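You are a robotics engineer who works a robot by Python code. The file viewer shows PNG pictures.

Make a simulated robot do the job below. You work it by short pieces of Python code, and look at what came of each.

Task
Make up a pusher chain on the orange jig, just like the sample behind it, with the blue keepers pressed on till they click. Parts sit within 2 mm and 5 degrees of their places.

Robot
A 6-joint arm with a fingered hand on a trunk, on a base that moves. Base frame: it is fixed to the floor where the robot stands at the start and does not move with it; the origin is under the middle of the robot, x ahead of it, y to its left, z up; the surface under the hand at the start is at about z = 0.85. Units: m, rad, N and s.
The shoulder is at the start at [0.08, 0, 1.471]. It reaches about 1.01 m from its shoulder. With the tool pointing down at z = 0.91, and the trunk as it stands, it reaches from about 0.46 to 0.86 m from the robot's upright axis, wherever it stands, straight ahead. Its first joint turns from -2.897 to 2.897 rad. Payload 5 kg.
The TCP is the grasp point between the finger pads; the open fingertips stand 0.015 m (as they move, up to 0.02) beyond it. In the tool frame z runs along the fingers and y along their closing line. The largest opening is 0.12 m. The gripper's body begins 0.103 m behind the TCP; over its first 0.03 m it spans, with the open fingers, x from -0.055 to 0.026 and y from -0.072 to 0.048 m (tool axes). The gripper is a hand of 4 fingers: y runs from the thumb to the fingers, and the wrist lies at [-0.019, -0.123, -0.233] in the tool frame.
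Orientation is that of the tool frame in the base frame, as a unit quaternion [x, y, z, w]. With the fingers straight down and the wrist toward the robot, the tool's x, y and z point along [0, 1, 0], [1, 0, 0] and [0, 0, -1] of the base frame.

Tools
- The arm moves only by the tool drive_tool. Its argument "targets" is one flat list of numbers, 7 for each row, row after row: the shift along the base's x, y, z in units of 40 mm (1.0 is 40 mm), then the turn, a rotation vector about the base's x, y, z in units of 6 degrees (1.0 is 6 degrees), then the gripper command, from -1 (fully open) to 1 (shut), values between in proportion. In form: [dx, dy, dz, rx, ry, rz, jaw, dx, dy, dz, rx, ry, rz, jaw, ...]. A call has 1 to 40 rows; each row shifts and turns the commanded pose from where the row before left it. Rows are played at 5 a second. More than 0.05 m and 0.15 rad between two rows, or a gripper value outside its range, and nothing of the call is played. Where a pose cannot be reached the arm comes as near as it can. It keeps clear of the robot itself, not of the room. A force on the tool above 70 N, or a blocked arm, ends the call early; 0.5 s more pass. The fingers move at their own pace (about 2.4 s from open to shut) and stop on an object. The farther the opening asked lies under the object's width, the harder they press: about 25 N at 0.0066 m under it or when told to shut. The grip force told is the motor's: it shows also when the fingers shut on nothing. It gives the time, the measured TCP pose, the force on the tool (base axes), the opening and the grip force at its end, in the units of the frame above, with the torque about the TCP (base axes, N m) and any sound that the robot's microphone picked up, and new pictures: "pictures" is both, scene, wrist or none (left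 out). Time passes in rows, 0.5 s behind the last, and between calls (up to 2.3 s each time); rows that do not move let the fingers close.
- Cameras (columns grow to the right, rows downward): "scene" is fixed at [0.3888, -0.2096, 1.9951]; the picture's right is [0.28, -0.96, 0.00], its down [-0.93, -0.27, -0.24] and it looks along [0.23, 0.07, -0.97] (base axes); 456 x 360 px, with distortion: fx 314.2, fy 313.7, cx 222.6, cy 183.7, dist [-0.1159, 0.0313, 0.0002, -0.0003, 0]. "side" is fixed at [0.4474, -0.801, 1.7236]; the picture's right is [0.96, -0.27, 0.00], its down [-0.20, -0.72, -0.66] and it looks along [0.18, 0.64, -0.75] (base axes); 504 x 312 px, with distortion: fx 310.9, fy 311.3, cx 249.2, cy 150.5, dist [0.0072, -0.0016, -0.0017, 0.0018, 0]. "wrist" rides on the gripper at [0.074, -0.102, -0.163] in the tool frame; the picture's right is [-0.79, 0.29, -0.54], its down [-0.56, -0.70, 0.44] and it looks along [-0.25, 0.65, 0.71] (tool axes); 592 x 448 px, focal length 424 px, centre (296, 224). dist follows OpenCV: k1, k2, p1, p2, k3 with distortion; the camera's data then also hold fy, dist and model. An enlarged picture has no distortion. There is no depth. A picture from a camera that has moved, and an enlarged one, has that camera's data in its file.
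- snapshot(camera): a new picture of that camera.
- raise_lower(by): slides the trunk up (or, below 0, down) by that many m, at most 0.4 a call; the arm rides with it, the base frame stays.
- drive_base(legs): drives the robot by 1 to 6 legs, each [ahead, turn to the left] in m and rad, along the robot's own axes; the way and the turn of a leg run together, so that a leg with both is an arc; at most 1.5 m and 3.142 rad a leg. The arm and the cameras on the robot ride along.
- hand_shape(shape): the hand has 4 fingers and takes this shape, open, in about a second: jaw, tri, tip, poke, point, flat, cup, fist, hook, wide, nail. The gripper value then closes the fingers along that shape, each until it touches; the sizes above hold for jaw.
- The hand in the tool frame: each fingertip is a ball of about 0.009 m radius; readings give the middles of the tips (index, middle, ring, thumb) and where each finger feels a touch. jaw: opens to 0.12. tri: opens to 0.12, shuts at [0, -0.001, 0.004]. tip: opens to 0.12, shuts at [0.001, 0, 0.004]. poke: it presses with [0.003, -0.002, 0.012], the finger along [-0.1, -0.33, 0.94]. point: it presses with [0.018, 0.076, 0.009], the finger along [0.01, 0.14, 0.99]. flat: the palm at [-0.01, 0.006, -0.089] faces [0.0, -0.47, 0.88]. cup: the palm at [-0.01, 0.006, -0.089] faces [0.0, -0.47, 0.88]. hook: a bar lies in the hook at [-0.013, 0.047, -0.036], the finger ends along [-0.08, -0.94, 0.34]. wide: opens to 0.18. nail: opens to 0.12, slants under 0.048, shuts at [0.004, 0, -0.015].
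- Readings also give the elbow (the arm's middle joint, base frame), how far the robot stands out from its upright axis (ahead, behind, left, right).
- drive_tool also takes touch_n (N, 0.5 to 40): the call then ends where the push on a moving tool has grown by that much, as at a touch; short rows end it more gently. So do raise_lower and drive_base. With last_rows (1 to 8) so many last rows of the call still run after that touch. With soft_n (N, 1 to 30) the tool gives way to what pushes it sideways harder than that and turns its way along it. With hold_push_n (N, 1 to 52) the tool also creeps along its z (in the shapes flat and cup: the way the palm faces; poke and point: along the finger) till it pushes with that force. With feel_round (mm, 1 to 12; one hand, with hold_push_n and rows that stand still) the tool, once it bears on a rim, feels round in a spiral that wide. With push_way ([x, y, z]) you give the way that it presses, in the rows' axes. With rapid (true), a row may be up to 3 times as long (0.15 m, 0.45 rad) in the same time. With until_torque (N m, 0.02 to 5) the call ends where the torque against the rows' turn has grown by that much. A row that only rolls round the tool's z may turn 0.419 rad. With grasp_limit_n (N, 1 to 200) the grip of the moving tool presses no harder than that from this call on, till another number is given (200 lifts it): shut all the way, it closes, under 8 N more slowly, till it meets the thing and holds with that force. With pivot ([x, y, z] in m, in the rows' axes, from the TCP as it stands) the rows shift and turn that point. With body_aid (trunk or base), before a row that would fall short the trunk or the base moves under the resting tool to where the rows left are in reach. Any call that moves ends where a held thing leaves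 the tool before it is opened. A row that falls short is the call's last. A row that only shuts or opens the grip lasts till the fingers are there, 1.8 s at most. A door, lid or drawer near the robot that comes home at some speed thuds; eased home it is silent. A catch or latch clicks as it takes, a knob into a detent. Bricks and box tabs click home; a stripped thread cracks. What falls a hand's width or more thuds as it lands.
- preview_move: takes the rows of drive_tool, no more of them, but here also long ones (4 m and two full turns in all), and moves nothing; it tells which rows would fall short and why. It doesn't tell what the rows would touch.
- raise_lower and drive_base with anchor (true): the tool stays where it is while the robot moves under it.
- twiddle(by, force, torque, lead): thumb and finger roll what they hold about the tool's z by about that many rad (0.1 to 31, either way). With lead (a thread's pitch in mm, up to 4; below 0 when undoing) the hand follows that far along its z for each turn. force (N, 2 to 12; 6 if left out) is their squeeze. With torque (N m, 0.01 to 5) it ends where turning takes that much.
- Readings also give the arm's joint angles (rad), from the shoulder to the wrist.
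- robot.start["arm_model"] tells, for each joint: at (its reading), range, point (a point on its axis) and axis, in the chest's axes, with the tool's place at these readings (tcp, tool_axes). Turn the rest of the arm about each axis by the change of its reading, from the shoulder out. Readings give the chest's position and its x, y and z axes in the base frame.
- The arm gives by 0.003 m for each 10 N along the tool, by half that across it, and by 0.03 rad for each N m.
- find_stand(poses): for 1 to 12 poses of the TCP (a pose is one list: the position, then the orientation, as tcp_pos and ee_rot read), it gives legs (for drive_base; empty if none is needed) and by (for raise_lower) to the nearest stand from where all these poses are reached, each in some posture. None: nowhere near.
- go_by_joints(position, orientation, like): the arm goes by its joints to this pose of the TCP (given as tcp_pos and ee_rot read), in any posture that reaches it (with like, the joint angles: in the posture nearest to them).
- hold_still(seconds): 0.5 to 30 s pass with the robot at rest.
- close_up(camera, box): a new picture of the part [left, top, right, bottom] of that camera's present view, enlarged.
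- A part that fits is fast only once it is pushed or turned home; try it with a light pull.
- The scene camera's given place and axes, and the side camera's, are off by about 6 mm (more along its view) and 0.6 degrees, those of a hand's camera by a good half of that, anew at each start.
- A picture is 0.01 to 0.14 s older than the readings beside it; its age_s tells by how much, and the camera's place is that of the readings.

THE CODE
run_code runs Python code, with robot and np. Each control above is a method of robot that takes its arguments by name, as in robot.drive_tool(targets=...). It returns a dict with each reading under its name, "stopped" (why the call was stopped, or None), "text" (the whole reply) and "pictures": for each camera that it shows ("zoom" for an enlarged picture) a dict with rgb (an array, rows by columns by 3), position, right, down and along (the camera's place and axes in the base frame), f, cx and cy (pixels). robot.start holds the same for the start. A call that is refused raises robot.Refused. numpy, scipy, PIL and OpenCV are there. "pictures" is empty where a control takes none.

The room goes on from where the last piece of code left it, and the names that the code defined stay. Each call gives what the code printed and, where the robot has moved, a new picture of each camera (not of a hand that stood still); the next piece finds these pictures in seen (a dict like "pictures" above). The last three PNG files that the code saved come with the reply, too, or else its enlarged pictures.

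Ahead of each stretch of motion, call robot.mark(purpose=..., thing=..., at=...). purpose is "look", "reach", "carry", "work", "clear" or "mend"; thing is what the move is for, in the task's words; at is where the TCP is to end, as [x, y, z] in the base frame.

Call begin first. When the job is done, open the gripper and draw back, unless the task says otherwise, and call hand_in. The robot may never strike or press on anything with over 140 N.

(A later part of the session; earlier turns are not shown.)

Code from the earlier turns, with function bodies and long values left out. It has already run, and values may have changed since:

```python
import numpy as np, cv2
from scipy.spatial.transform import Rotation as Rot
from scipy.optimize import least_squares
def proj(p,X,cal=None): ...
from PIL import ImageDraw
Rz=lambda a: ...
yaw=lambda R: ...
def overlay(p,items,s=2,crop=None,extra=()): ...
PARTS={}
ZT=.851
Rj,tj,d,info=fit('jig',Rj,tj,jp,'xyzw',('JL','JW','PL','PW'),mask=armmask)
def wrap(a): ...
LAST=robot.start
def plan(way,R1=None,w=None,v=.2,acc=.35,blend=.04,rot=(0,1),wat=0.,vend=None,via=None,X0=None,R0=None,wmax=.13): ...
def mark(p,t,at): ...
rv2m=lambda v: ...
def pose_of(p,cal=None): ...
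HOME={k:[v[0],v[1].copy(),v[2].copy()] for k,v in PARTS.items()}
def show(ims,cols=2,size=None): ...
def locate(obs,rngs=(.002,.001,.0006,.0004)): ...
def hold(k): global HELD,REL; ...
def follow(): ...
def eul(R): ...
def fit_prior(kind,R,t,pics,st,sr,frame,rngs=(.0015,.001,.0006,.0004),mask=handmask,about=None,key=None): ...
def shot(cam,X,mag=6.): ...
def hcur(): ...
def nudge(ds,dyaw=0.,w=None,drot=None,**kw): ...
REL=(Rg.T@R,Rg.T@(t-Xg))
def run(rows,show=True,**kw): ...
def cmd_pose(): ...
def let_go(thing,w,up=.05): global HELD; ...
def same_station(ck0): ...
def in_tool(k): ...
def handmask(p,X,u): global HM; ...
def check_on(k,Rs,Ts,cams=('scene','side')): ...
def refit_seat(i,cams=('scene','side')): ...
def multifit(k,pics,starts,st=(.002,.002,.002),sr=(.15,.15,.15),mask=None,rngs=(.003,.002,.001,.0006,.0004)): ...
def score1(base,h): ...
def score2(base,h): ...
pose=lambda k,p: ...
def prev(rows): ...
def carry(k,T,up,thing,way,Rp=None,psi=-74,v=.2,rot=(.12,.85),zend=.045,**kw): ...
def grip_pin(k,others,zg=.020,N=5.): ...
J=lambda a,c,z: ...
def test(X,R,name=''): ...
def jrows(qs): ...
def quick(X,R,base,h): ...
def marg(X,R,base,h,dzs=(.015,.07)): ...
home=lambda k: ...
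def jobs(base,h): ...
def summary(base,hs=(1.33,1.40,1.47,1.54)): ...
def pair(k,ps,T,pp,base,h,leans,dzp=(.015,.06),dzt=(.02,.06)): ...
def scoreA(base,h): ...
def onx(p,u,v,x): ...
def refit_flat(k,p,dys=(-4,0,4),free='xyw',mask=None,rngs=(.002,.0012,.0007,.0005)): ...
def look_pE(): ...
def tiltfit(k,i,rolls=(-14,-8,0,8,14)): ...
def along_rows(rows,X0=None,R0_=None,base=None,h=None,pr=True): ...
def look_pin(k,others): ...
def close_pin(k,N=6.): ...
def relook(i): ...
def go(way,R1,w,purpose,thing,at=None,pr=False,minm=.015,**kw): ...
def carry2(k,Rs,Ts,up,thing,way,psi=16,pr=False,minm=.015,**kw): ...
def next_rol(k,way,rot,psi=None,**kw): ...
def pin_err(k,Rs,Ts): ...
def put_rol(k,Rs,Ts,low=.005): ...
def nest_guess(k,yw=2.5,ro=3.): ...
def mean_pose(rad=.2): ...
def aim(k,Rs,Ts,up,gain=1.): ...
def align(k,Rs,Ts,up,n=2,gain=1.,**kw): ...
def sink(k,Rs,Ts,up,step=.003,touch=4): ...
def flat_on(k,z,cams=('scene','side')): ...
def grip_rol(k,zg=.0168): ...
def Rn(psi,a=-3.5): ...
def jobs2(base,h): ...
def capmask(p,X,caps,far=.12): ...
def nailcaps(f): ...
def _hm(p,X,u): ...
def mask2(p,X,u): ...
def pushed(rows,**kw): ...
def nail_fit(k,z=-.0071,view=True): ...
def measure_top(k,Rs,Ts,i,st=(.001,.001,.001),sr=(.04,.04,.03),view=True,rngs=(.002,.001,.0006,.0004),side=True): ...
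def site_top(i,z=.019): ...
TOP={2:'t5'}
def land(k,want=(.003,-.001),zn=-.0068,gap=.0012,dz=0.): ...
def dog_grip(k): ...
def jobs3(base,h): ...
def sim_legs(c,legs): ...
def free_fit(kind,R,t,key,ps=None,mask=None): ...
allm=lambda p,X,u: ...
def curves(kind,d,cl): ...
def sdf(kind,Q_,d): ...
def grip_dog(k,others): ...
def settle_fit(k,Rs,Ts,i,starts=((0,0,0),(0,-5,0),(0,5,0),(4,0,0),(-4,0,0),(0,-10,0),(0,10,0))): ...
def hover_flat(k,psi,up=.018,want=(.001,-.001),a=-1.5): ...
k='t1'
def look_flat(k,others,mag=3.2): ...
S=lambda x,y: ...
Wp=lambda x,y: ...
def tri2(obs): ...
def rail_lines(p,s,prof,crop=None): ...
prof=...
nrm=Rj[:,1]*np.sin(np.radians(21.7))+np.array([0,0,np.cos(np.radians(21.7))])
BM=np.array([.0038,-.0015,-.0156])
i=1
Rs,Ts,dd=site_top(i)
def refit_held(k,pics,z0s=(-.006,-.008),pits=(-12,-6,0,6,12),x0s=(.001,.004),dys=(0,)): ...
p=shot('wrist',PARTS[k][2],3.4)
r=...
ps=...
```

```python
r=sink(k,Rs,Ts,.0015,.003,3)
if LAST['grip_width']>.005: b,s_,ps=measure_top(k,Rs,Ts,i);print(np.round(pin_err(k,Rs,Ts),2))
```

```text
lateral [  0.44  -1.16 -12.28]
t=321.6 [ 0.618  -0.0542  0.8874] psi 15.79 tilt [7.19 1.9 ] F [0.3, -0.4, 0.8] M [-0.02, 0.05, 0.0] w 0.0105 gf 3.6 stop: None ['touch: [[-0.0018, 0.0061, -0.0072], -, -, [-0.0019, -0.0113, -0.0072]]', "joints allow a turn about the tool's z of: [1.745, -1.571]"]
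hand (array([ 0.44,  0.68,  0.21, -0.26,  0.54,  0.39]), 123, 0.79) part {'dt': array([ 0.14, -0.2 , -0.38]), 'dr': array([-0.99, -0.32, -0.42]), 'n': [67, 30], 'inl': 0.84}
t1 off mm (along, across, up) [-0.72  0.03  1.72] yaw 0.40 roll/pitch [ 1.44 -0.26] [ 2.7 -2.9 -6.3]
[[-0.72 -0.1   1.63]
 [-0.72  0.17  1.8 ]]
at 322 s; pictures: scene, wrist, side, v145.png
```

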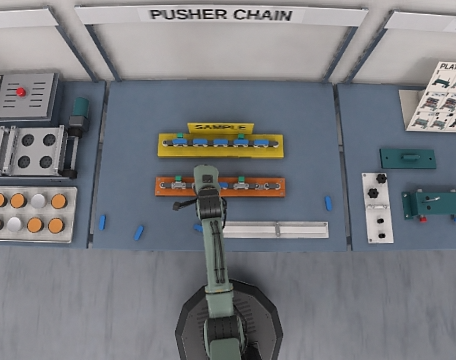

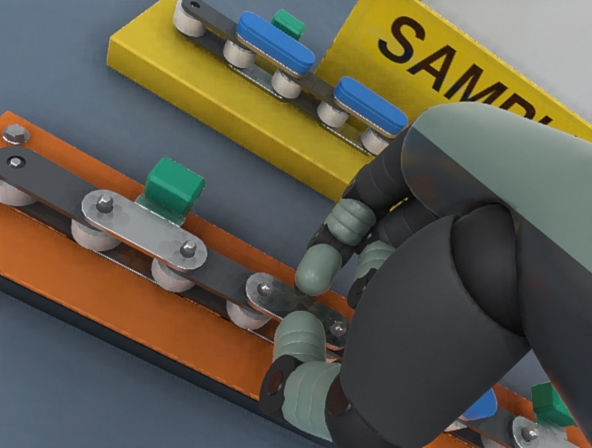

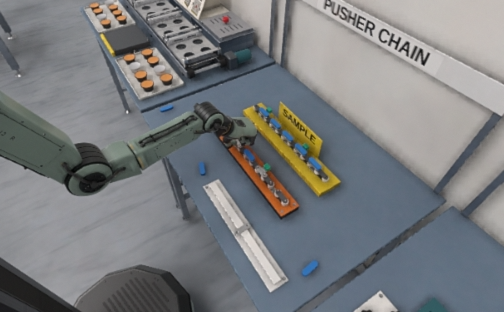

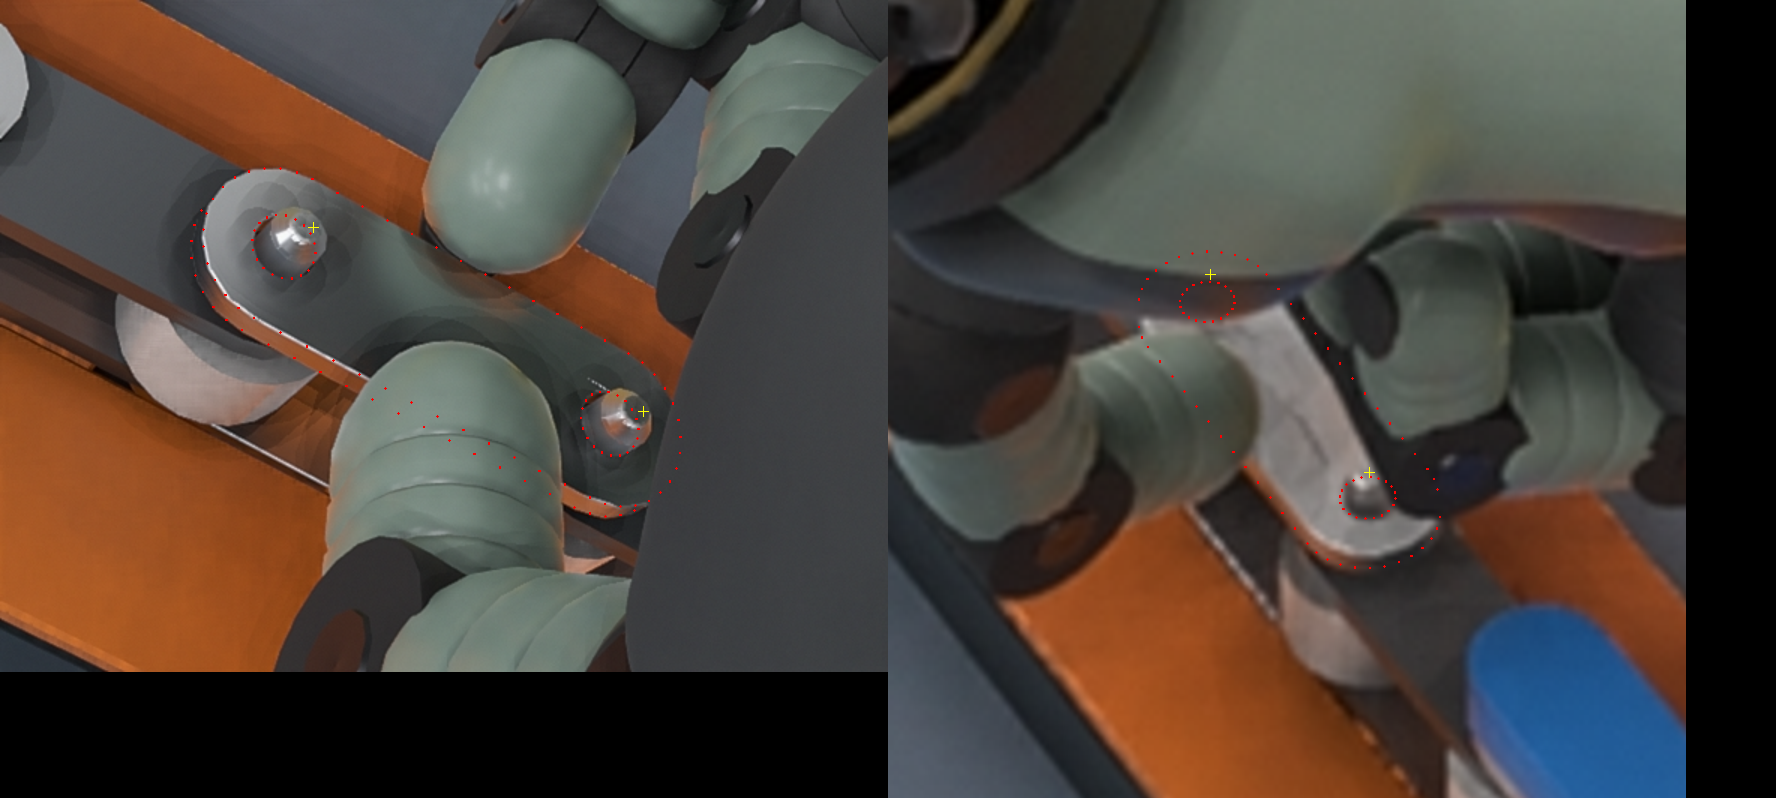

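```python
print(np.round(np.degrees(Rot.from_matrix(REL[0]@np.diag([1,-1,-1.])).as_rotvec()),1),np.round(np.degrees(Rot.from_matrix(REL[0]@Rz(np.pi)@np.diag([1,-1,-1.])).as_rotvec()),1))
let_go('plain top plate',.028);TOP[1]='t1';PARTS['t1'][1:]=Rs.copy(),Ts.copy()
PARTS['t4'][1:]=site_top(3)[:2]
im0=overlay(shot('wrist',Ts+[0,0,.004],3.0),[PARTS['t1']],1.3)
k='t3';_,R,t=PARTS[k];Rg=Rn(wrap(yaw(R)-90),-1.5)@rv2m([0,np.radians(5),0]);print('plate +x end in tool',Rg.T@(R[:,0]*np.sign(R[:,0]@Rg[:,0])))
G=t+[0,0,.018]-Rg@[.0035,-.0015,-.0064];X0=cmd_pose()[0]
rows=plan([X0+[0,0,.05],G+[0,0,.055],G],Rg,None,X0=X0,R0=cmd_pose()[1],rot=(.12,.85),blend=.045);print(along_rows(rows,pr=False));show([im0],cols=1)
```

```text
[-12.    2.2 179.2] [-1.4 -7.7 -0.4]
t=323.0 [ 0.6179 -0.0541  0.8875] psi 15.79 tilt [7.19 1.9 ] F [0.1, 0.2, -0.2] M [0.01, 0.01, -0.06] w 0.0268 gf 0.0 stop: None ['mean force: [0.03, -0.07, -0.18]', "joints allow a turn about the tool's z of: [1.745, -1.571]"]
plate +x end in tool [0.9962 0.     0.0872]
0.24089540635762016
at 323 s; pictures: scene, wrist, side, v146.png
```

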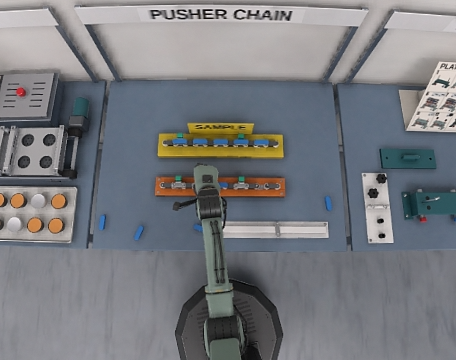

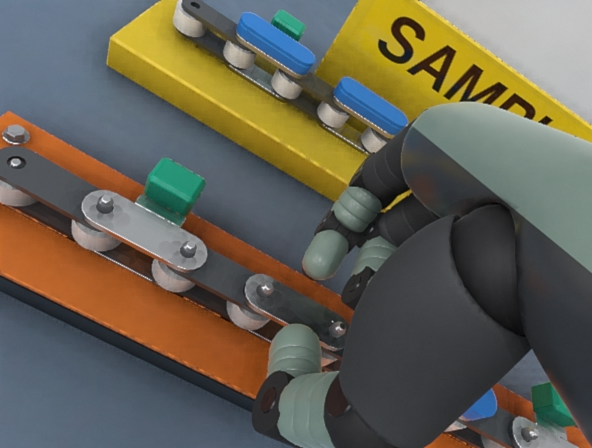

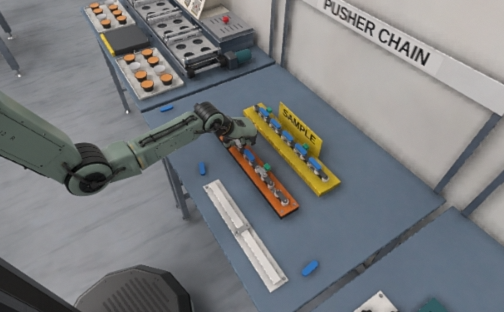

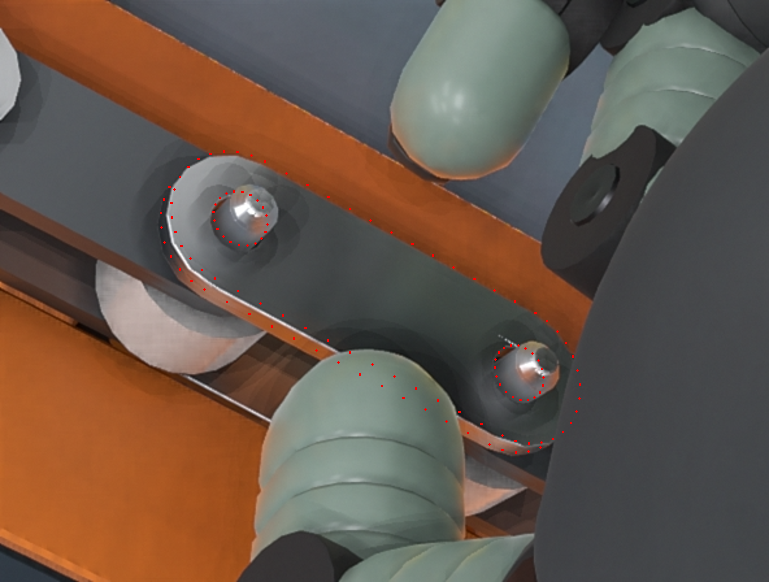

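```python
r=go([X0+[0,0,.05],G+[0,0,.055],G],Rg,None,'reach','plain top plate',at=G-[0,0,.018],rot=(.12,.85),blend=.045)
ps=look_flat(k,['kD']);show([overlay(p,[PARTS[j]],1.3) for p,j in ps])
```

```text
margin 0.24
18 rows; every row is in reach
t=327.1 [ 0.5435 -0.3737  0.875 ] psi -68.59 tilt [ 0.55 -5.38] F [0.0, 0.0, 0.1] M [-0.04, 0.01, -0.01] w 0.0268 gf 0.1 stop: None ["joints allow a turn about the tool's z of: [1.745, -4.014]"]
(array([ 0.4 ,  0.23, -0.02,  0.5 ,  0.56,  0.91]), 165, 0.86)
(array([ 0.0013, -0.0021,  0.0113]), np.float64(-0.20823495011063642))
at 327 s; pictures: scene, wrist, side, v147.png
```

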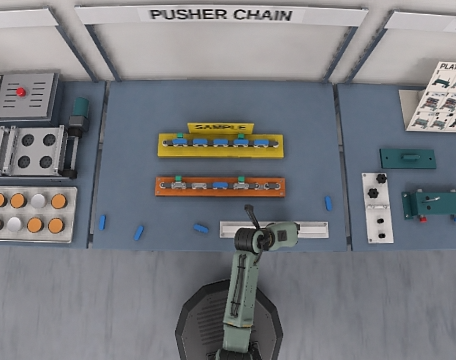

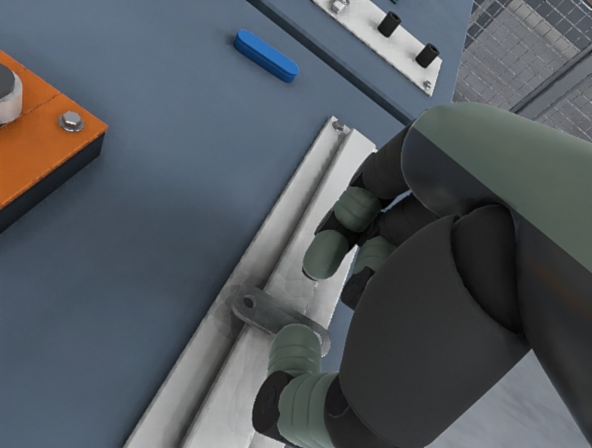

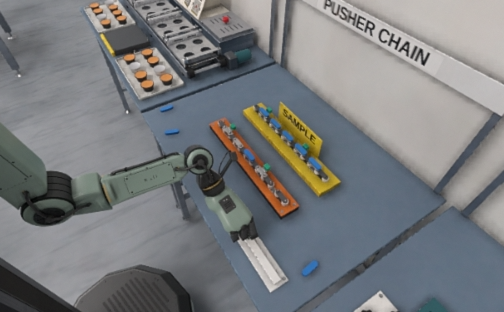

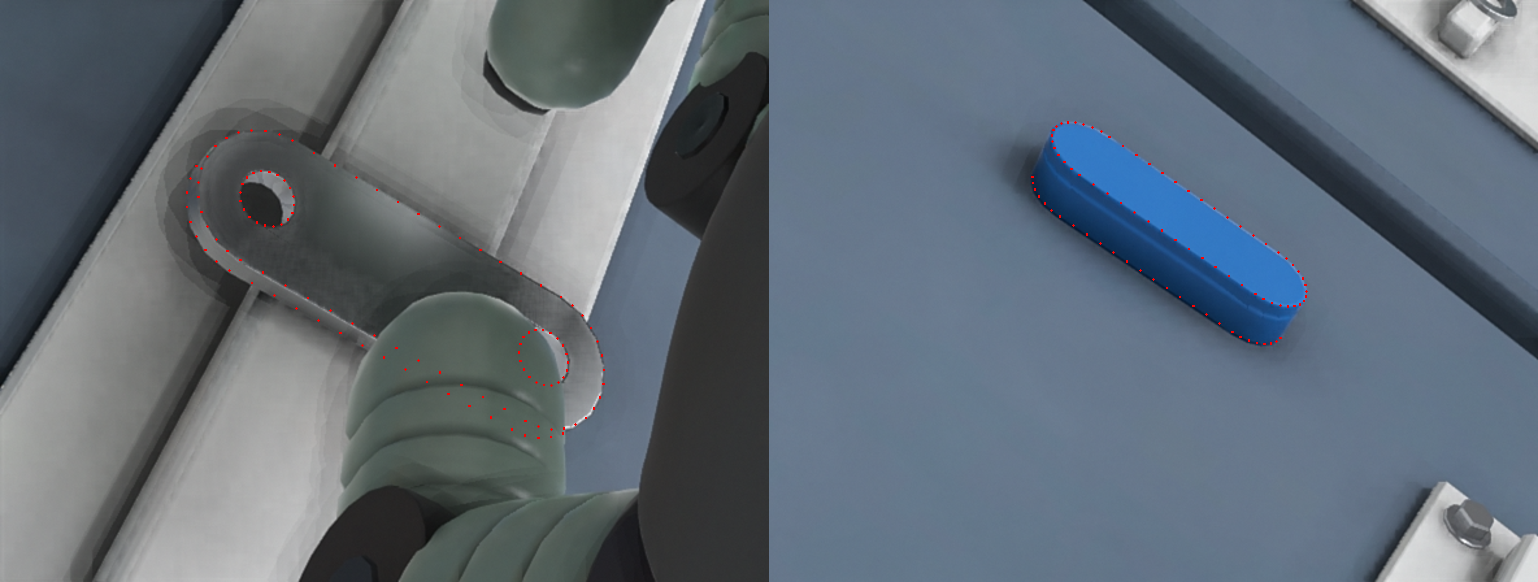

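```python
land(k,want=(.0037,-.0015),zn=-.0064)
r=pushed([[0,0,0,0,0,0,1]]*5,hold_push_n=3,grasp_limit_n=5)
print(LAST['fingertips']);show([nail_fit(k)],cols=1)
```

```text
t=328.1 [ 0.544  -0.3751  0.8595] psi -68.59 tilt [ 0.55 -5.38] F [0.0, 0.6, -0.7] M [0.0, -0.01, -0.01] w 0.0268 gf 0.1 stop: None ["joints allow a turn about the tool's z of: [1.745, -4.014]"]
t=329.0 [ 0.5427 -0.3729  0.8576] psi -68.59 tilt [ 0.55 -5.38] F [0.5, 0.5, 2.5] M [0.04, -0.02, -0.06] w 0.027 gf 0.1 stop: None ['mean force: [0.09, 0.22, 1.33]', 'touch: [[0.0083, 0.0181, -0.005], -, -, [-0.002, -0.0212, -0.0068]]', "joints allow a turn about the tool's z of: [1.745, -4.014]"]
[[0.0038, 0.0227, -0.0146], [-0.0121, -0.0045, -0.0558], [-0.0326, -0.0078, -0.0641], [0.003, -0.0244, -0.0169]] (array([ 0.0042, -0.0019, -0.0055]), np.float64(-0.17738059688497287))
t=330.5 [ 0.5425 -0.3742  0.8558] psi -68.59 tilt [ 0.55 -5.38] F [0.7, 0.2, 2.6] M [0.04, -0.01, 0.02] w 0.0112 gf 4.6 stop: None ['mean force: [0.18, 0.11, 2.62]', 'touch: [[0.0011, 0.0076, -0.0071], -, -, [-0.0021, -0.012, -0.0075]]', "joints allow a turn about the tool's z of: [1.745, -4.014]"]
[[0.0043, 0.012, -0.0152], [-0.0114, -0.0054, -0.059], [-0.0327, -0.0081, -0.0701], [0.0029, -0.019, -0.0174]]
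[85, 85, 85, 85, 85] 0.97 [88]
[-1.89 -0.44] (array([ 0.0039, -0.0034, -0.0072]), np.float64(1.5476055861373084))
at 331 s; pictures: scene, wrist, side, v148.png
```

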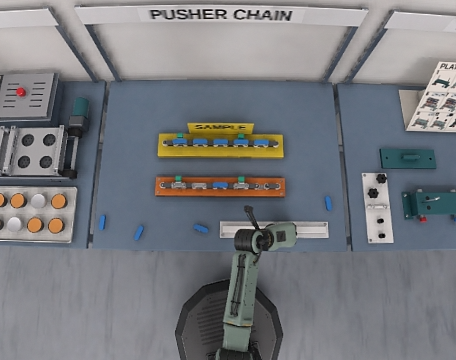

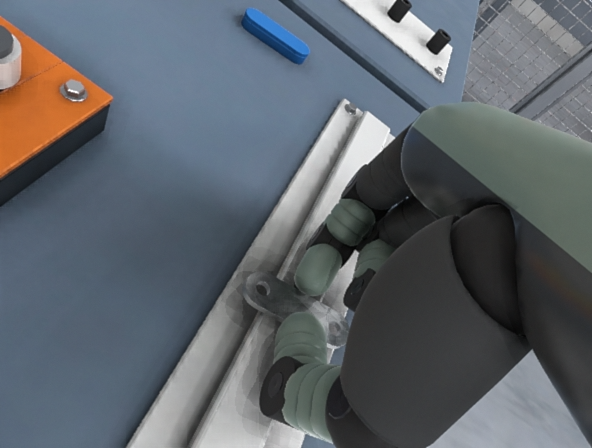

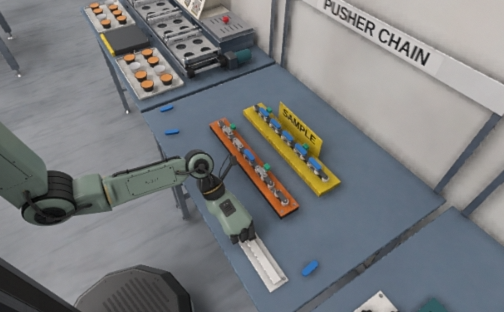

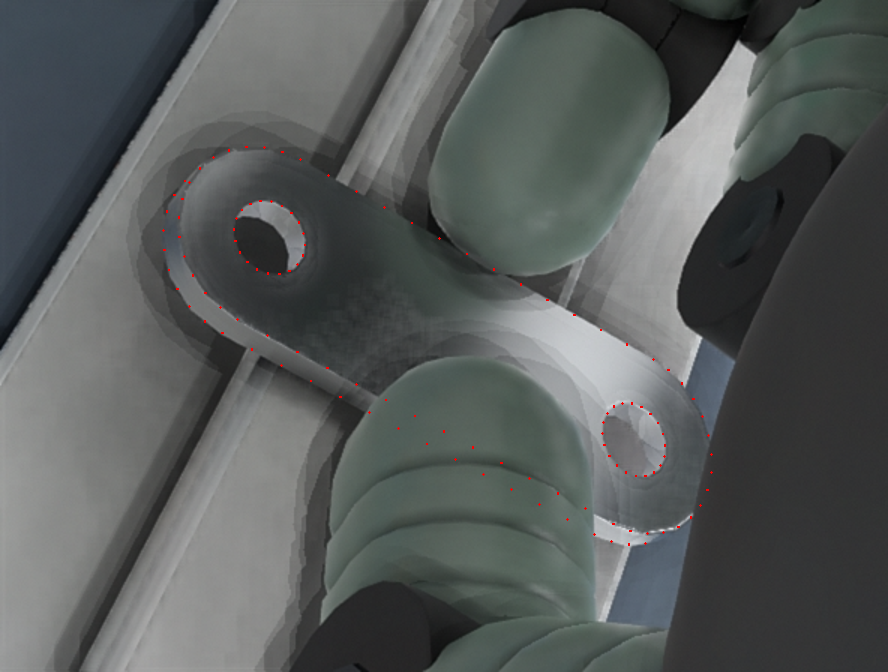

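```python
i=4;Rs,Ts,dd=site_top(i);print(dd,Ts,yaw(Rs))
Rrel=rv2m(np.radians([-1.,-7.,0.]))@np.diag([1,-1,-1.])
if REL[0][0,0]<0: Rrel=Rrel@Rz(np.pi)
print(np.round(REL[0],3),np.round(Rrel,3));REL=(Rrel,np.array([.0039,-.0029,-.0064]))
r=carry2(k,Rs,Ts,.0155,'plain top plate',way=lambda a,b:[np.r_[a[:2],b[2]+.022],b+[0,0,.024]],psi=16,rot=(.14,.85),blend=.035,acc=.1,v=.12,wmax=.12,vend=(.008,.04))
if not r['stopped']: b,s_,ps=settle_fit(k,Rs,Ts,i)
```

```text
0.038502606528618574 [ 0.6798 -0.2715  0.8926] -72.05899196502324
[[ 0.996 -0.027  0.083]
 [-0.027 -1.    -0.007]
 [ 0.083  0.005 -0.997]] [[ 0.993 -0.001  0.122]
 [ 0.001 -1.    -0.017]
 [ 0.122  0.017 -0.992]]
margin 0.21
21 rows; every row is in reach
t=332.7 [ 0.5624 -0.358   0.9227] psi -48.76 tilt [ 2.84 -3.95] F [0.9, 0.6, 0.6] M [0.01, 0.02, 0.01] w 0.0001 gf 0.0 stop: stopped in row 9: the held thing left the tool; the commanded pose is now the measured one ["joints allow a turn about the tool's z of: [1.396, -3.142]", 'stopped in row 9: the held thing left the tool; the commanded pose is now the measured one']
at 333 s; pictures: scene, wrist, side
```

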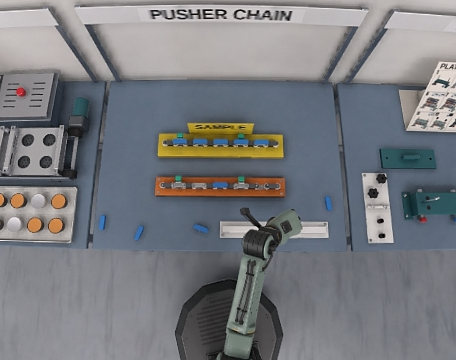

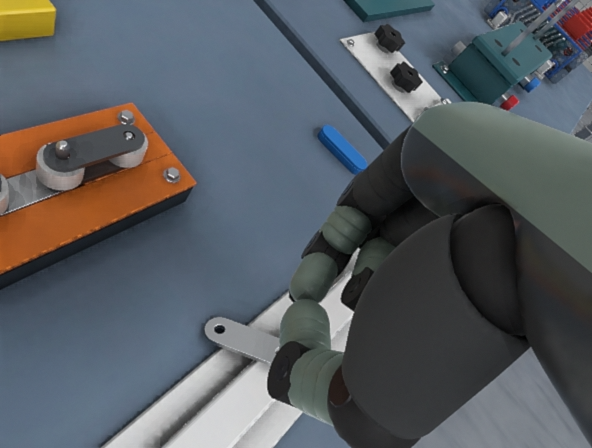

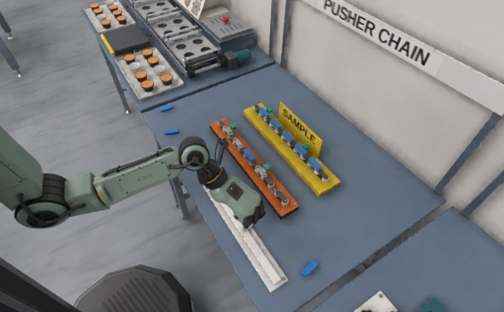

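```python
HELD=None
print(locate([(shot('wrist',tj+Rj[:,0]*.2,2.2),'jig'),(shot('wrist',PARTS['rF'][2]+[0,0,.012],3.4),'rF'),(shot('wrist',PARTS['kD'][2],4),'kD')],(.003,.002,.001,.0006,.0004)))
def ramp(al,ac,yw):
    """plate with its far end on the bench and its underside on the rail's far edge; (al,ac): bottom centre"""
    def mk(p):
        dR=rv2m(-Rj[:,0]*p);R=dR@Rz(np.radians(yaw(Rj)+90+yw));z=.8632-np.tan(p)*(ac+.1430)
        t=tj+Rj[:,0]*al+Rj[:,1]*ac;t[2]=z;return R,t,(t+R@[.019,0,0])[2]-.0085*np.sin(p)-ZT
    from scipy.optimize import brentq
    p=brentq(lambda p:mk(p)[2],.05,1.0);R,t,_=mk(p);return R,t,p
t0=HOME[k][2] if isinstance(HOME[k],(list,tuple)) and len(HOME[k])==3 and not np.isscalar(HOME[k][0]) else home(k);print(t0,(home(k)-tj)@Rj)
c=home(k)+Rj[:,1]*.02
pw=shot('wrist',c,3.4);ps_=shot('side',c);pc=shot('scene',c)
show([overlay(pw,[],1.5),overlay(ps_,[],4,(c,.06)),overlay(pc,[],4,(c,.06))],cols=3)
```

```text
(array([ 1.49,  0.9 , -0.56,  1.07,  1.15, -0.04]), 298, 0.92)
[ 0.5456 -0.3701  0.8632] [ 0.2085 -0.1566 -0.0103]
at 333 s; pictures: v149.png
```

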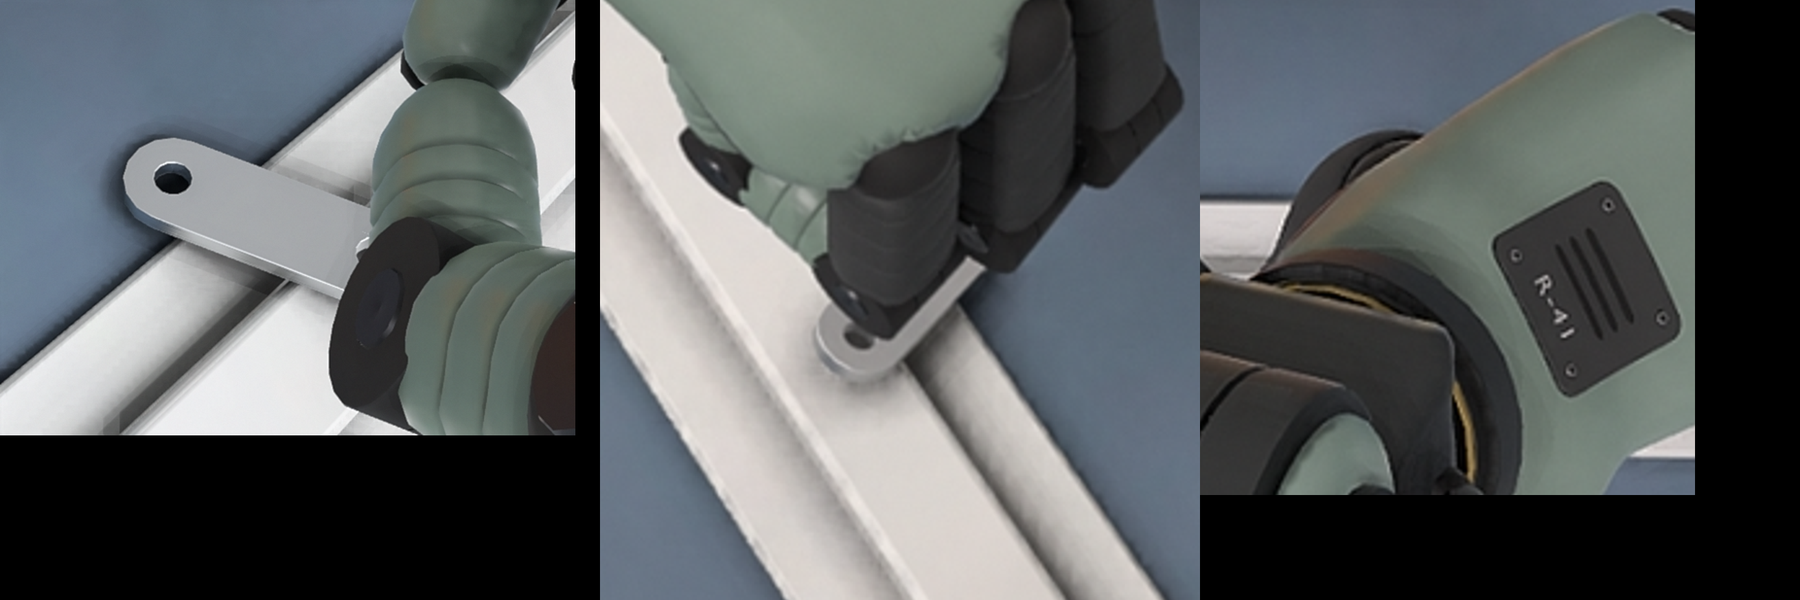

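```python
sc_=1800/(888*3+0) if False else None
W0=overlay(pw,[],1.5).width;S0=overlay(ps_,[],4,(c,.06));print(W0,S0.size)
f_=600/S0.width  # sheet cell scale
uw=np.array([172,178])/(575/592);uc=proj(ps_,c)*4;wd=.06*4*ps_['f']/np.linalg.norm(pose_of(ps_)[0]-c);o=np.array([int(uc[0]-wd),int(uc[1]-wd)])
us=(np.array([858-600,337])/f_+o)/4
def res(x):
    R,t,p=ramp(*x);return np.r_[proj(pw,t+R@[.019,0,.003])-uw,(proj(ps_,t+R@[-.019,0,.003])-us)*2]
s=least_squares(res,[.205,-.135,20],x_scale=[.001,.001,1]);print(s.x,s.fun)
best=[]
for dy in(-3,0,3):
    R,t,p=ramp(s.x[0],s.x[1],s.x[2]+dy)
    R,t,info=fit_prior(PARTS[k][0],R,t,[pw,ps_],(.002,.002,.001),(.02,.02,.06),R,rngs=(.002,.001,.0006,.0004),mask=handmask);best.append((info['inl']*sum(info['n']),R,t,info));print(np.degrees(p),info,np.round((t-tj)@Rj*1e3,1),np.round(R[:,2]@Rj,3),yaw(R))
_,R,t,info=max(best,key=lambda a:a[0]);PARTS[k][1:]=R,t
def rail_lines(p,s,prof,crop=None,al=(.15,.27)):
    im=overlay(p,[PARTS[k]],s);dr=ImageDraw.Draw(im)
    for (ac,z),col in prof:
        P=np.array([tj+Rj[:,0]*a+Rj[:,1]*ac for a in np.arange(*al,.004)]);P[:,2]=z
        for u in proj(p,P)*s: dr.ellipse([u[0]-1.3,u[1]-1.3,u[0]+.6,u[1]+.6],fill=col)
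    if crop is not None:
        X,w=crop;u=proj(p,X)*s;w=w*s*p['f']/np.linalg.norm(pose_of(p)[0]-X);im=im.crop([int(u[0]-w),int(u[1]-w),int(u[0]+w),int(u[1]+w)])
    return im
show([rail_lines(pw,1.5,prof),rail_lines(ps_,4.5,prof,(c,.05))])
```

```text
888 (926, 926)
[ 0.2058 -0.1336 22.677 ] [ 0.2393  0.1089  0.3283 -0.4307]
20.476542157410023 {'dt': array([-0.09, -0.05,  0.28]), 'dr': array([-2.09,  0.6 ,  3.17]), 'n': [73, 36], 'inl': 0.78} [ 205.9 -133.6  -13.6] [-0.038  0.346  0.937] 40.74915953025146
20.681728268022415 {'dt': array([-0.12, -0.01,  0.36]), 'dr': array([-1.94,  0.41,  0.24]), 'n': [73, 36], 'inl': 0.77} [ 205.8 -133.6  -13.5] [-0.034  0.347  0.937] 40.82268898562538
20.919185946847126 {'dt': array([-0.14,  0.02,  0.44]), 'dr': array([-1.92,  0.2 , -2.69]), 'n': [74, 36], 'inl': 0.77} [ 205.8 -133.6  -13.5] [-0.032  0.347  0.937] 40.89158566461682
at 333 s; pictures: v150.png
```

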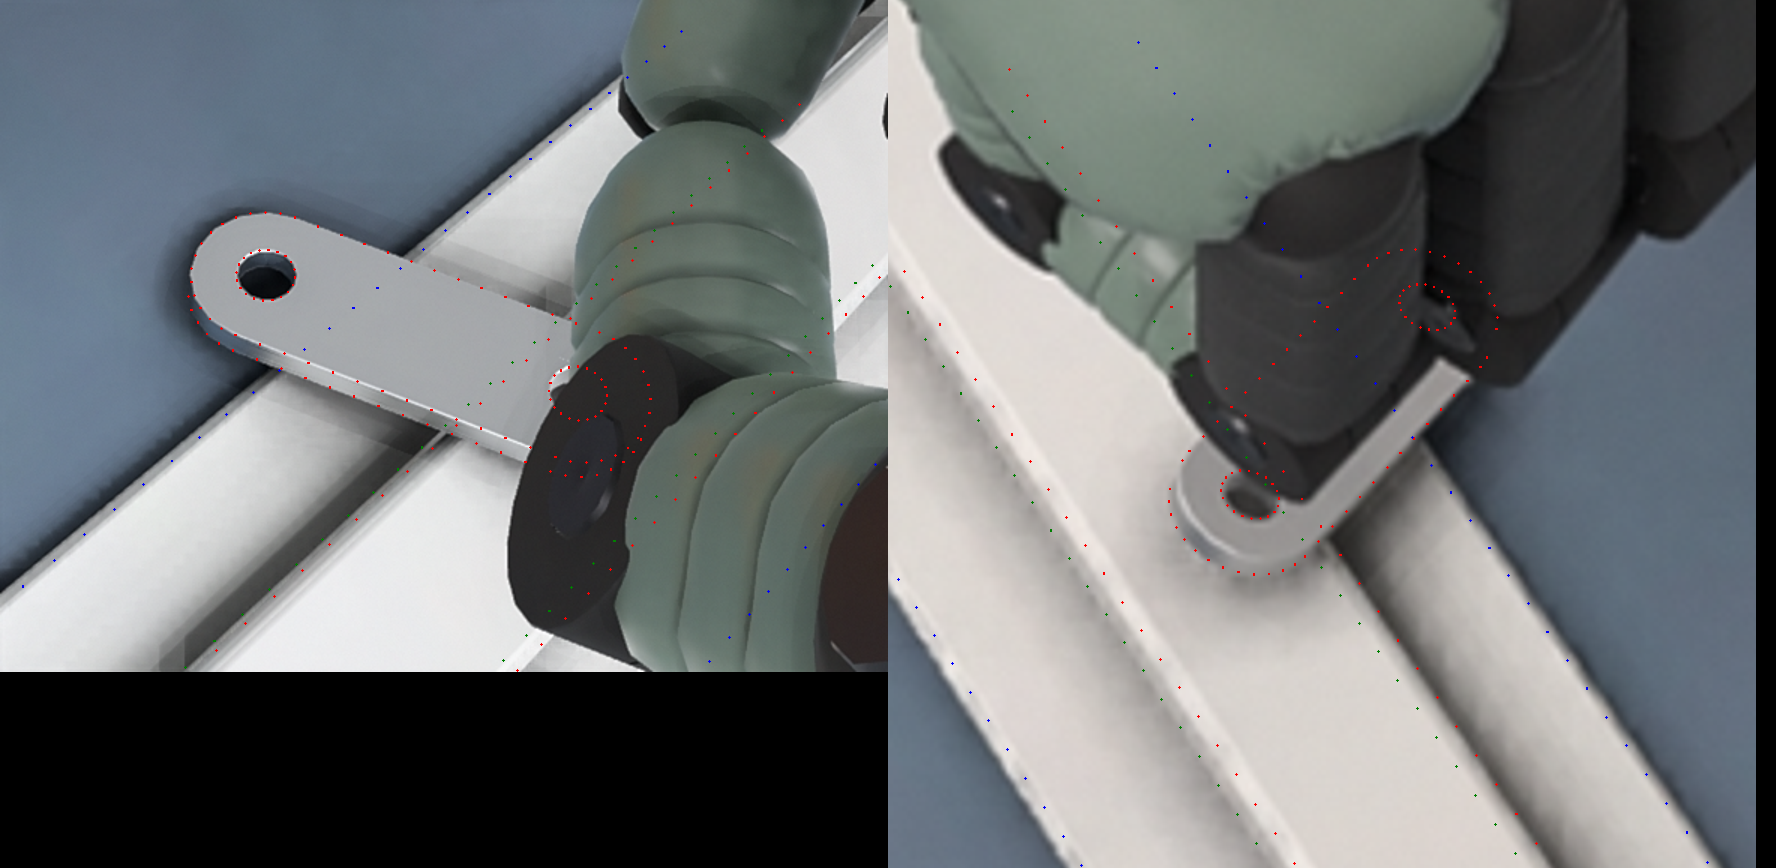

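```python
_,R,t=PARTS[k];pit=np.radians(20.7)
dR=rv2m(-Rj[:,0]*pit);nrm=dR@[0,0,1.];Rg=dR@Rn(yaw(Rj)+6,-2)
cm=t+R@[0,0,.0015];print(np.round((cm-tj)@Rj*1e3,1),cm,yaw(Rj))
ball=tj+Rj[:,0]*.2049+Rj[:,1]*-.1311;ball[2]=.8648
Gg=ball-Rg@BM;G=Gg+nrm*.019
r=go([G+nrm*.022,G],Rg,.030,'mend','plain top plate that slipped',at=Gg,rot=(0,.85),blend=.02,acc=.2,minm=.01)
ps=[(shot('wrist',PARTS[k][2],3.0),k),(shot('wrist',PARTS['kD'][2],3.4),'kD')]
print(locate(ps,(.003,.002,.001,.0006,.0004)));X,Rh=hcur();print('ball target in tool',Rh.T@(ball-X)*1e3,LAST['fingertips'])
show([rail_lines(ps[0][0],1.3,prof),overlay(ps[1][0],[PARTS['kD']],1.3)])
```

```text
[ 205.8 -133.   -12.2] [ 0.5674 -0.3608  0.8614] -73.55459495905716
margin 0.23
7 rows; every row is in reach
t=334.6 [ 0.5678 -0.3646  0.8698] psi -67.38 tilt [-7.89 18.87] F [0.5, 0.3, -0.3] M [-0.02, -0.02, 0.0] w 0.0303 gf 0.1 stop: None ["joints allow a turn about the tool's z of: [0.524, -2.793]"]
(array([-0.13,  1.17,  0.11,  0.48,  0.76,  3.05]), 178, 0.9)
ball target in tool [ 4.0746 -2.9128  3.6768] [[0.004, 0.024, -0.0146], [-0.0116, -0.0055, -0.0562], [-0.0329, -0.0084, -0.0654], [0.0034, -0.0251, -0.0167]]
at 335 s; pictures: scene, wrist, side, v151.png
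```

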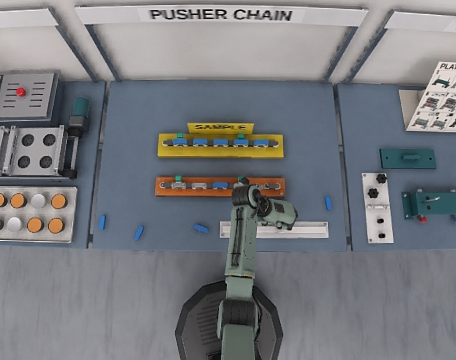

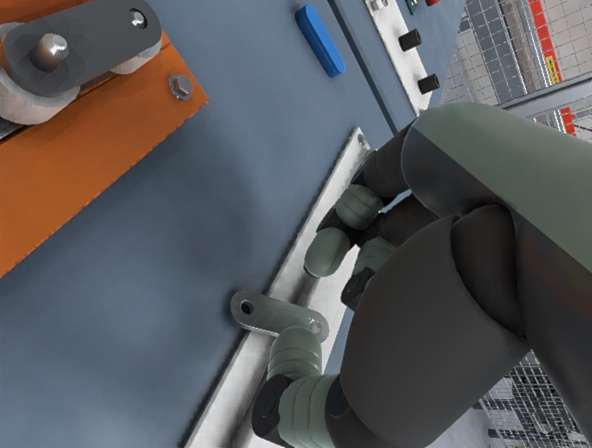

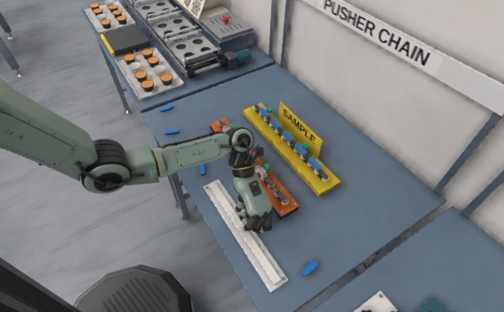

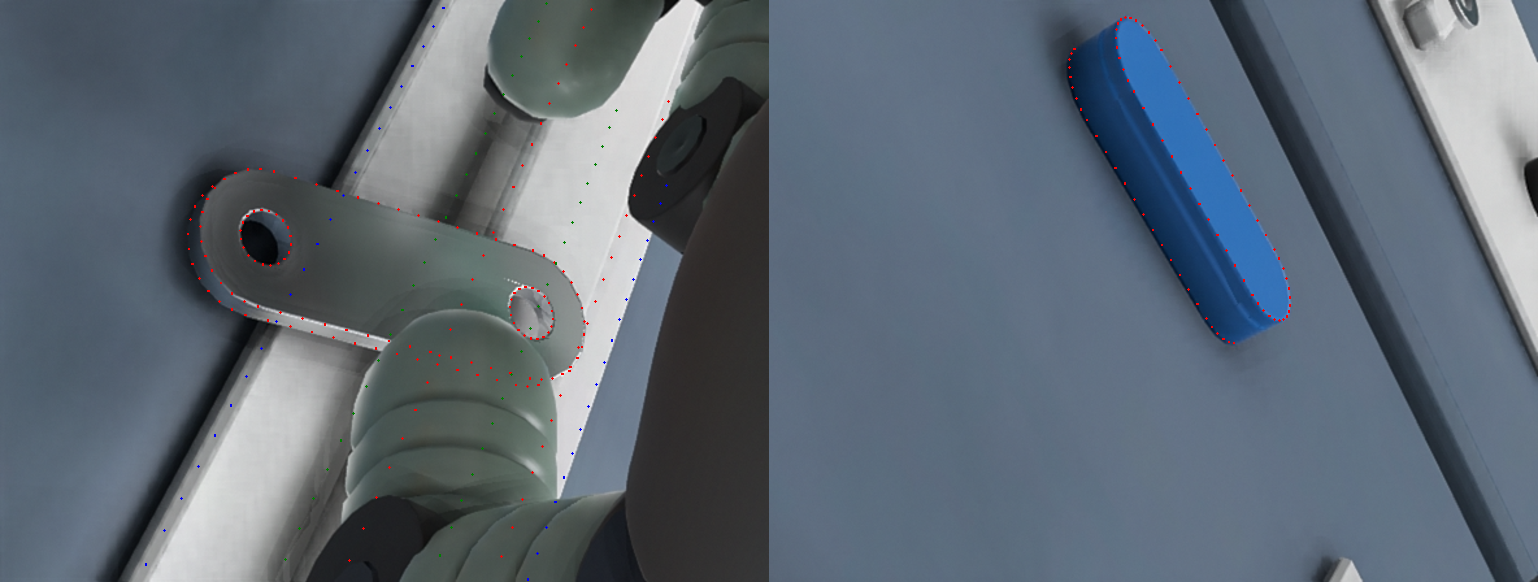

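```python
X,Rh=hcur();e=ball-Rh@BM-mean_pose()[0];ez=nrm*(e@nrm);print(e,ez)
r=nudge([e-ez+ez*.3,ez*.3,ez*.2,ez*.12,ez*.08],touch_n=2)
ps=[(shot('wrist',PARTS[k][2],3.0),k),(shot('wrist',PARTS['kD'][2],3.4),'kD')]
print(locate(ps,(.003,.002,.001,.0006,.0004)));X,Rh=hcur();print('ball target in tool',Rh.T@(ball-X)*1e3,'plate mid',Rh.T@(cm-X)*1e3,LAST['fingertips'])
for f in np.array(LAST['fingertips'])[[0,3]]: P=X+Rh@f;print(np.round((P-tj)@Rj*1e3,1),round(P[2],4))
show([rail_lines(ps[0][0],1.3,prof)],cols=1)
```

```text
[-0.0065 -0.0015 -0.018 ] [-0.0065 -0.0019 -0.018 ]
t=336.6 [ 0.5617 -0.3656  0.8514] psi -67.38 tilt [-7.89 18.87] F [1.1, 0.3, 1.3] M [-0.02, -0.01, -0.06] w 0.0305 gf 0.1 stop: stopped in row 5: the force on the tool changed by as much as was asked; the commanded pose now lies on the row's line, as far along as the tool got ['touch: [[0.0076, 0.0187, -0.0044], -, -, [-0.0046, -0.0283, -0.01]]', "joints allow a turn about the tool's z of: [0.524, -2.618]", "stopped in row 5: the force on the tool changed by as much as was asked; the commanded pose now lies on the row's line, as far along as the tool got"]
(array([-0.11,  1.43, -0.13,  0.35,  0.43,  3.43]), 159, 0.91)
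ball target in tool [  3.2879  -1.9364 -15.6112] plate mid [  2.5808  -1.2513 -11.6924] [[0.004, 0.024, -0.0146], [-0.0116, -0.0055, -0.0562], [-0.0329, -0.0084, -0.0654], [0.0034, -0.0251, -0.0167]]
[ 230.6 -127.9  -10. ] 0.8636
[ 181.8 -133.2   -7.8] 0.8658
at 337 s; pictures: scene, wrist, side, v152.png
```

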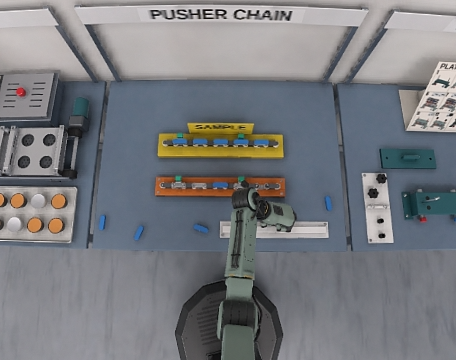

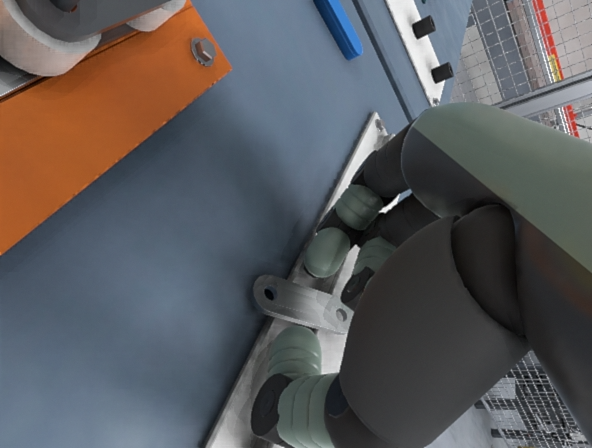

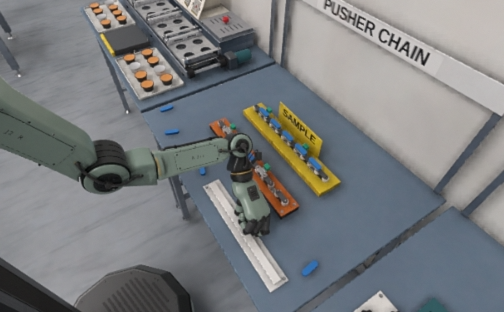

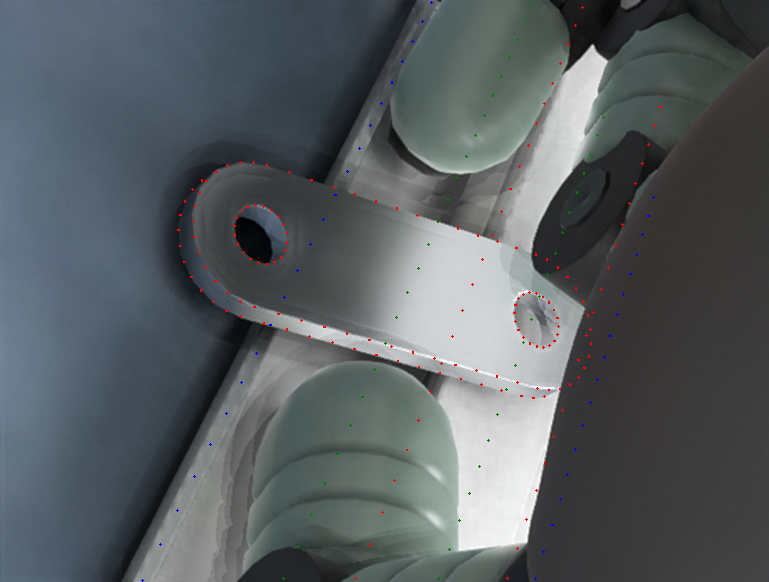

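```python
ck=LAST['clock'];r=run([[0,0,0,0,0,0,1]]*5,grasp_limit_n=6);same_station(ck);print(LAST['fingertips'])
p=shot('wrist',PARTS[k][2],3.4);refit_held(k,[p],z0s=(-.0102,),pits=(0,),x0s=(.001,.003),dys=(0,-5,-10,-16,5,10,16));print(eul(PARTS[k][1]),in_tool(k));show([overlay(p,[PARTS[k]],1.5)],cols=1)
```

```text
t=338.1 [ 0.5613 -0.3657  0.8518] psi -67.25 tilt [-8.02 18.83] F [-0.6, -0.5, 2.8] M [0.01, 0.02, 0.01] w 0.0121 gf 5.9 stop: None ['mean force: [0.44, -0.09, 0.92]', 'touch: [[0.0027, 0.0067, -0.0117], -, -, [0.0053, -0.0111, -0.0129]]', "joints allow a turn about the tool's z of: [0.524, -2.618]"]
[[0.0046, 0.013, -0.016], [-0.0104, -0.0054, -0.0596], [-0.0329, -0.008, -0.0689], [0.0027, -0.0179, -0.0174]]
78 [  3.5  -3.2 -10.4] [  0.7   0.2 -14.6]
48 [  3.4  -4.2 -13.1] [  1.6  -4.8 -13.3]
37 [  4.3  -1.1 -10.7] [ 2.9 -0.8 -6.3]
37 [  3.4  -2.1 -10. ] [  1.4   0.4 -11.7]
24 [ 0.7 -1.6 -9.8] [ 3.1 -7.6 -8. ]
[ 5.96 19.51] (array([ 0.0035, -0.0032, -0.0104]), np.float64(15.558330261777314))
at 338 s; pictures: scene, wrist, side, v153.png
```

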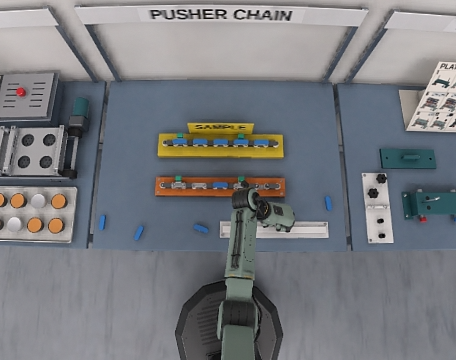

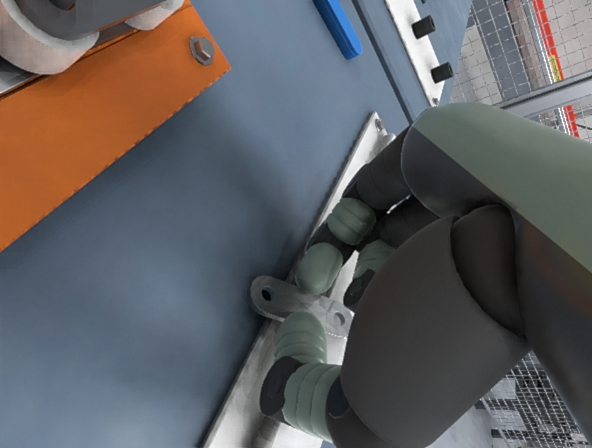

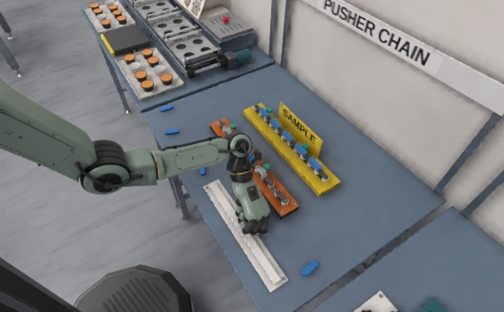

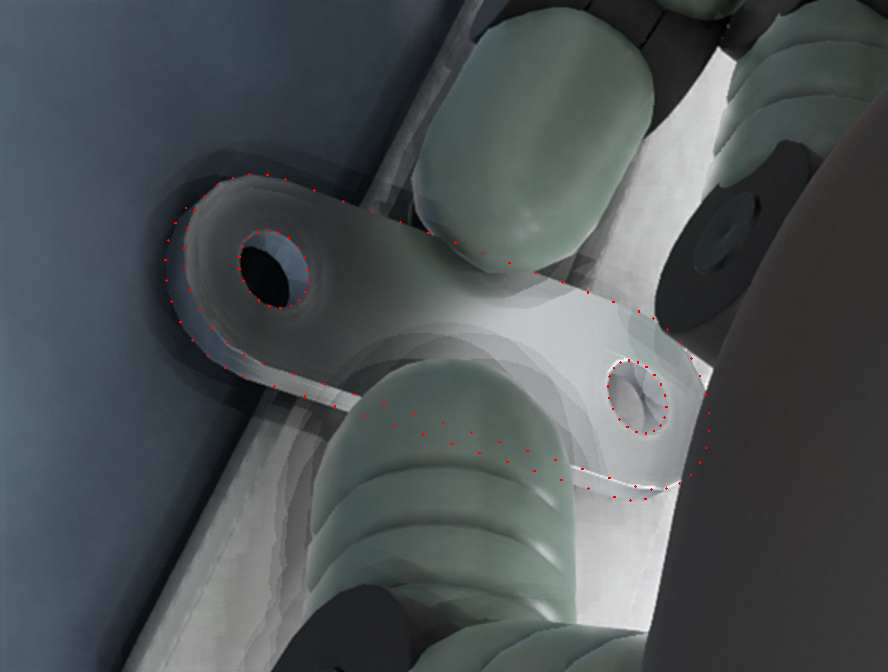

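```python
i=4;Rs,Ts,dd=site_top(i);mark('carry','plain top plate',Ts+[0,0,-.01])
r=nudge([nrm*.003,nrm*.007,nrm*.007,nrm*.003],w=0)
if not r['stopped']:
    print(locate([(shot('wrist',PARTS['kD'][2],3.4),'kD')],(.003,.002,.001,.0006,.0004)));follow();print(LAST['fingertips'])
    p=shot('wrist',PARTS[k][2],3.4);refit_held(k,[p],z0s=(-.007,-.0095),pits=(0,7),x0s=(.0035,),dys=(0,-5,-10,-15));print(eul(PARTS[k][1]),in_tool(k));show([overlay(p,[PARTS[k]],1.5)],cols=1)
```

```text
t=339.4 [ 0.5694 -0.3622  0.8715] psi -67.25 tilt [-8.02 18.83] F [1.2, 0.2, -0.5] M [0.02, 0.0, -0.01] w 0.0087 gf 4.8 stop: None ['touch: [[0.002, 0.006, -0.0085], -, -, [0.0054, -0.0121, -0.0091]]', "joints allow a turn about the tool's z of: [0.524, -2.793]"]
(array([ 0.35,  0.18, -0.58,  0.58,  1.05,  0.76]), 88, 0.93)
[[0.0046, 0.0121, -0.0139], [-0.0112, -0.0035, -0.0656], [-0.0336, -0.0068, -0.0748], [0.0027, -0.0179, -0.0174]]
82 [ 3.5 -3.6 -8.5] [ -1.2   2.5 -12.4]
81 [ 3.4 -3.4 -8.3] [ -1.4   2.4 -12.3]
81 [ 3.5 -3.5 -8.4] [ -1.2   2.4 -12.4]
80 [ 3.4 -3.4 -8.2] [ -1.3   2.3 -12.3]
80 [ 3.4 -3.4 -8.2] [ -1.3   2.3 -12.3]
[ 3.03 17.71] (array([ 0.0035, -0.0036, -0.0085]), np.float64(13.043678657944497))
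at 339 s; pictures: scene, wrist, side, v154.png
```

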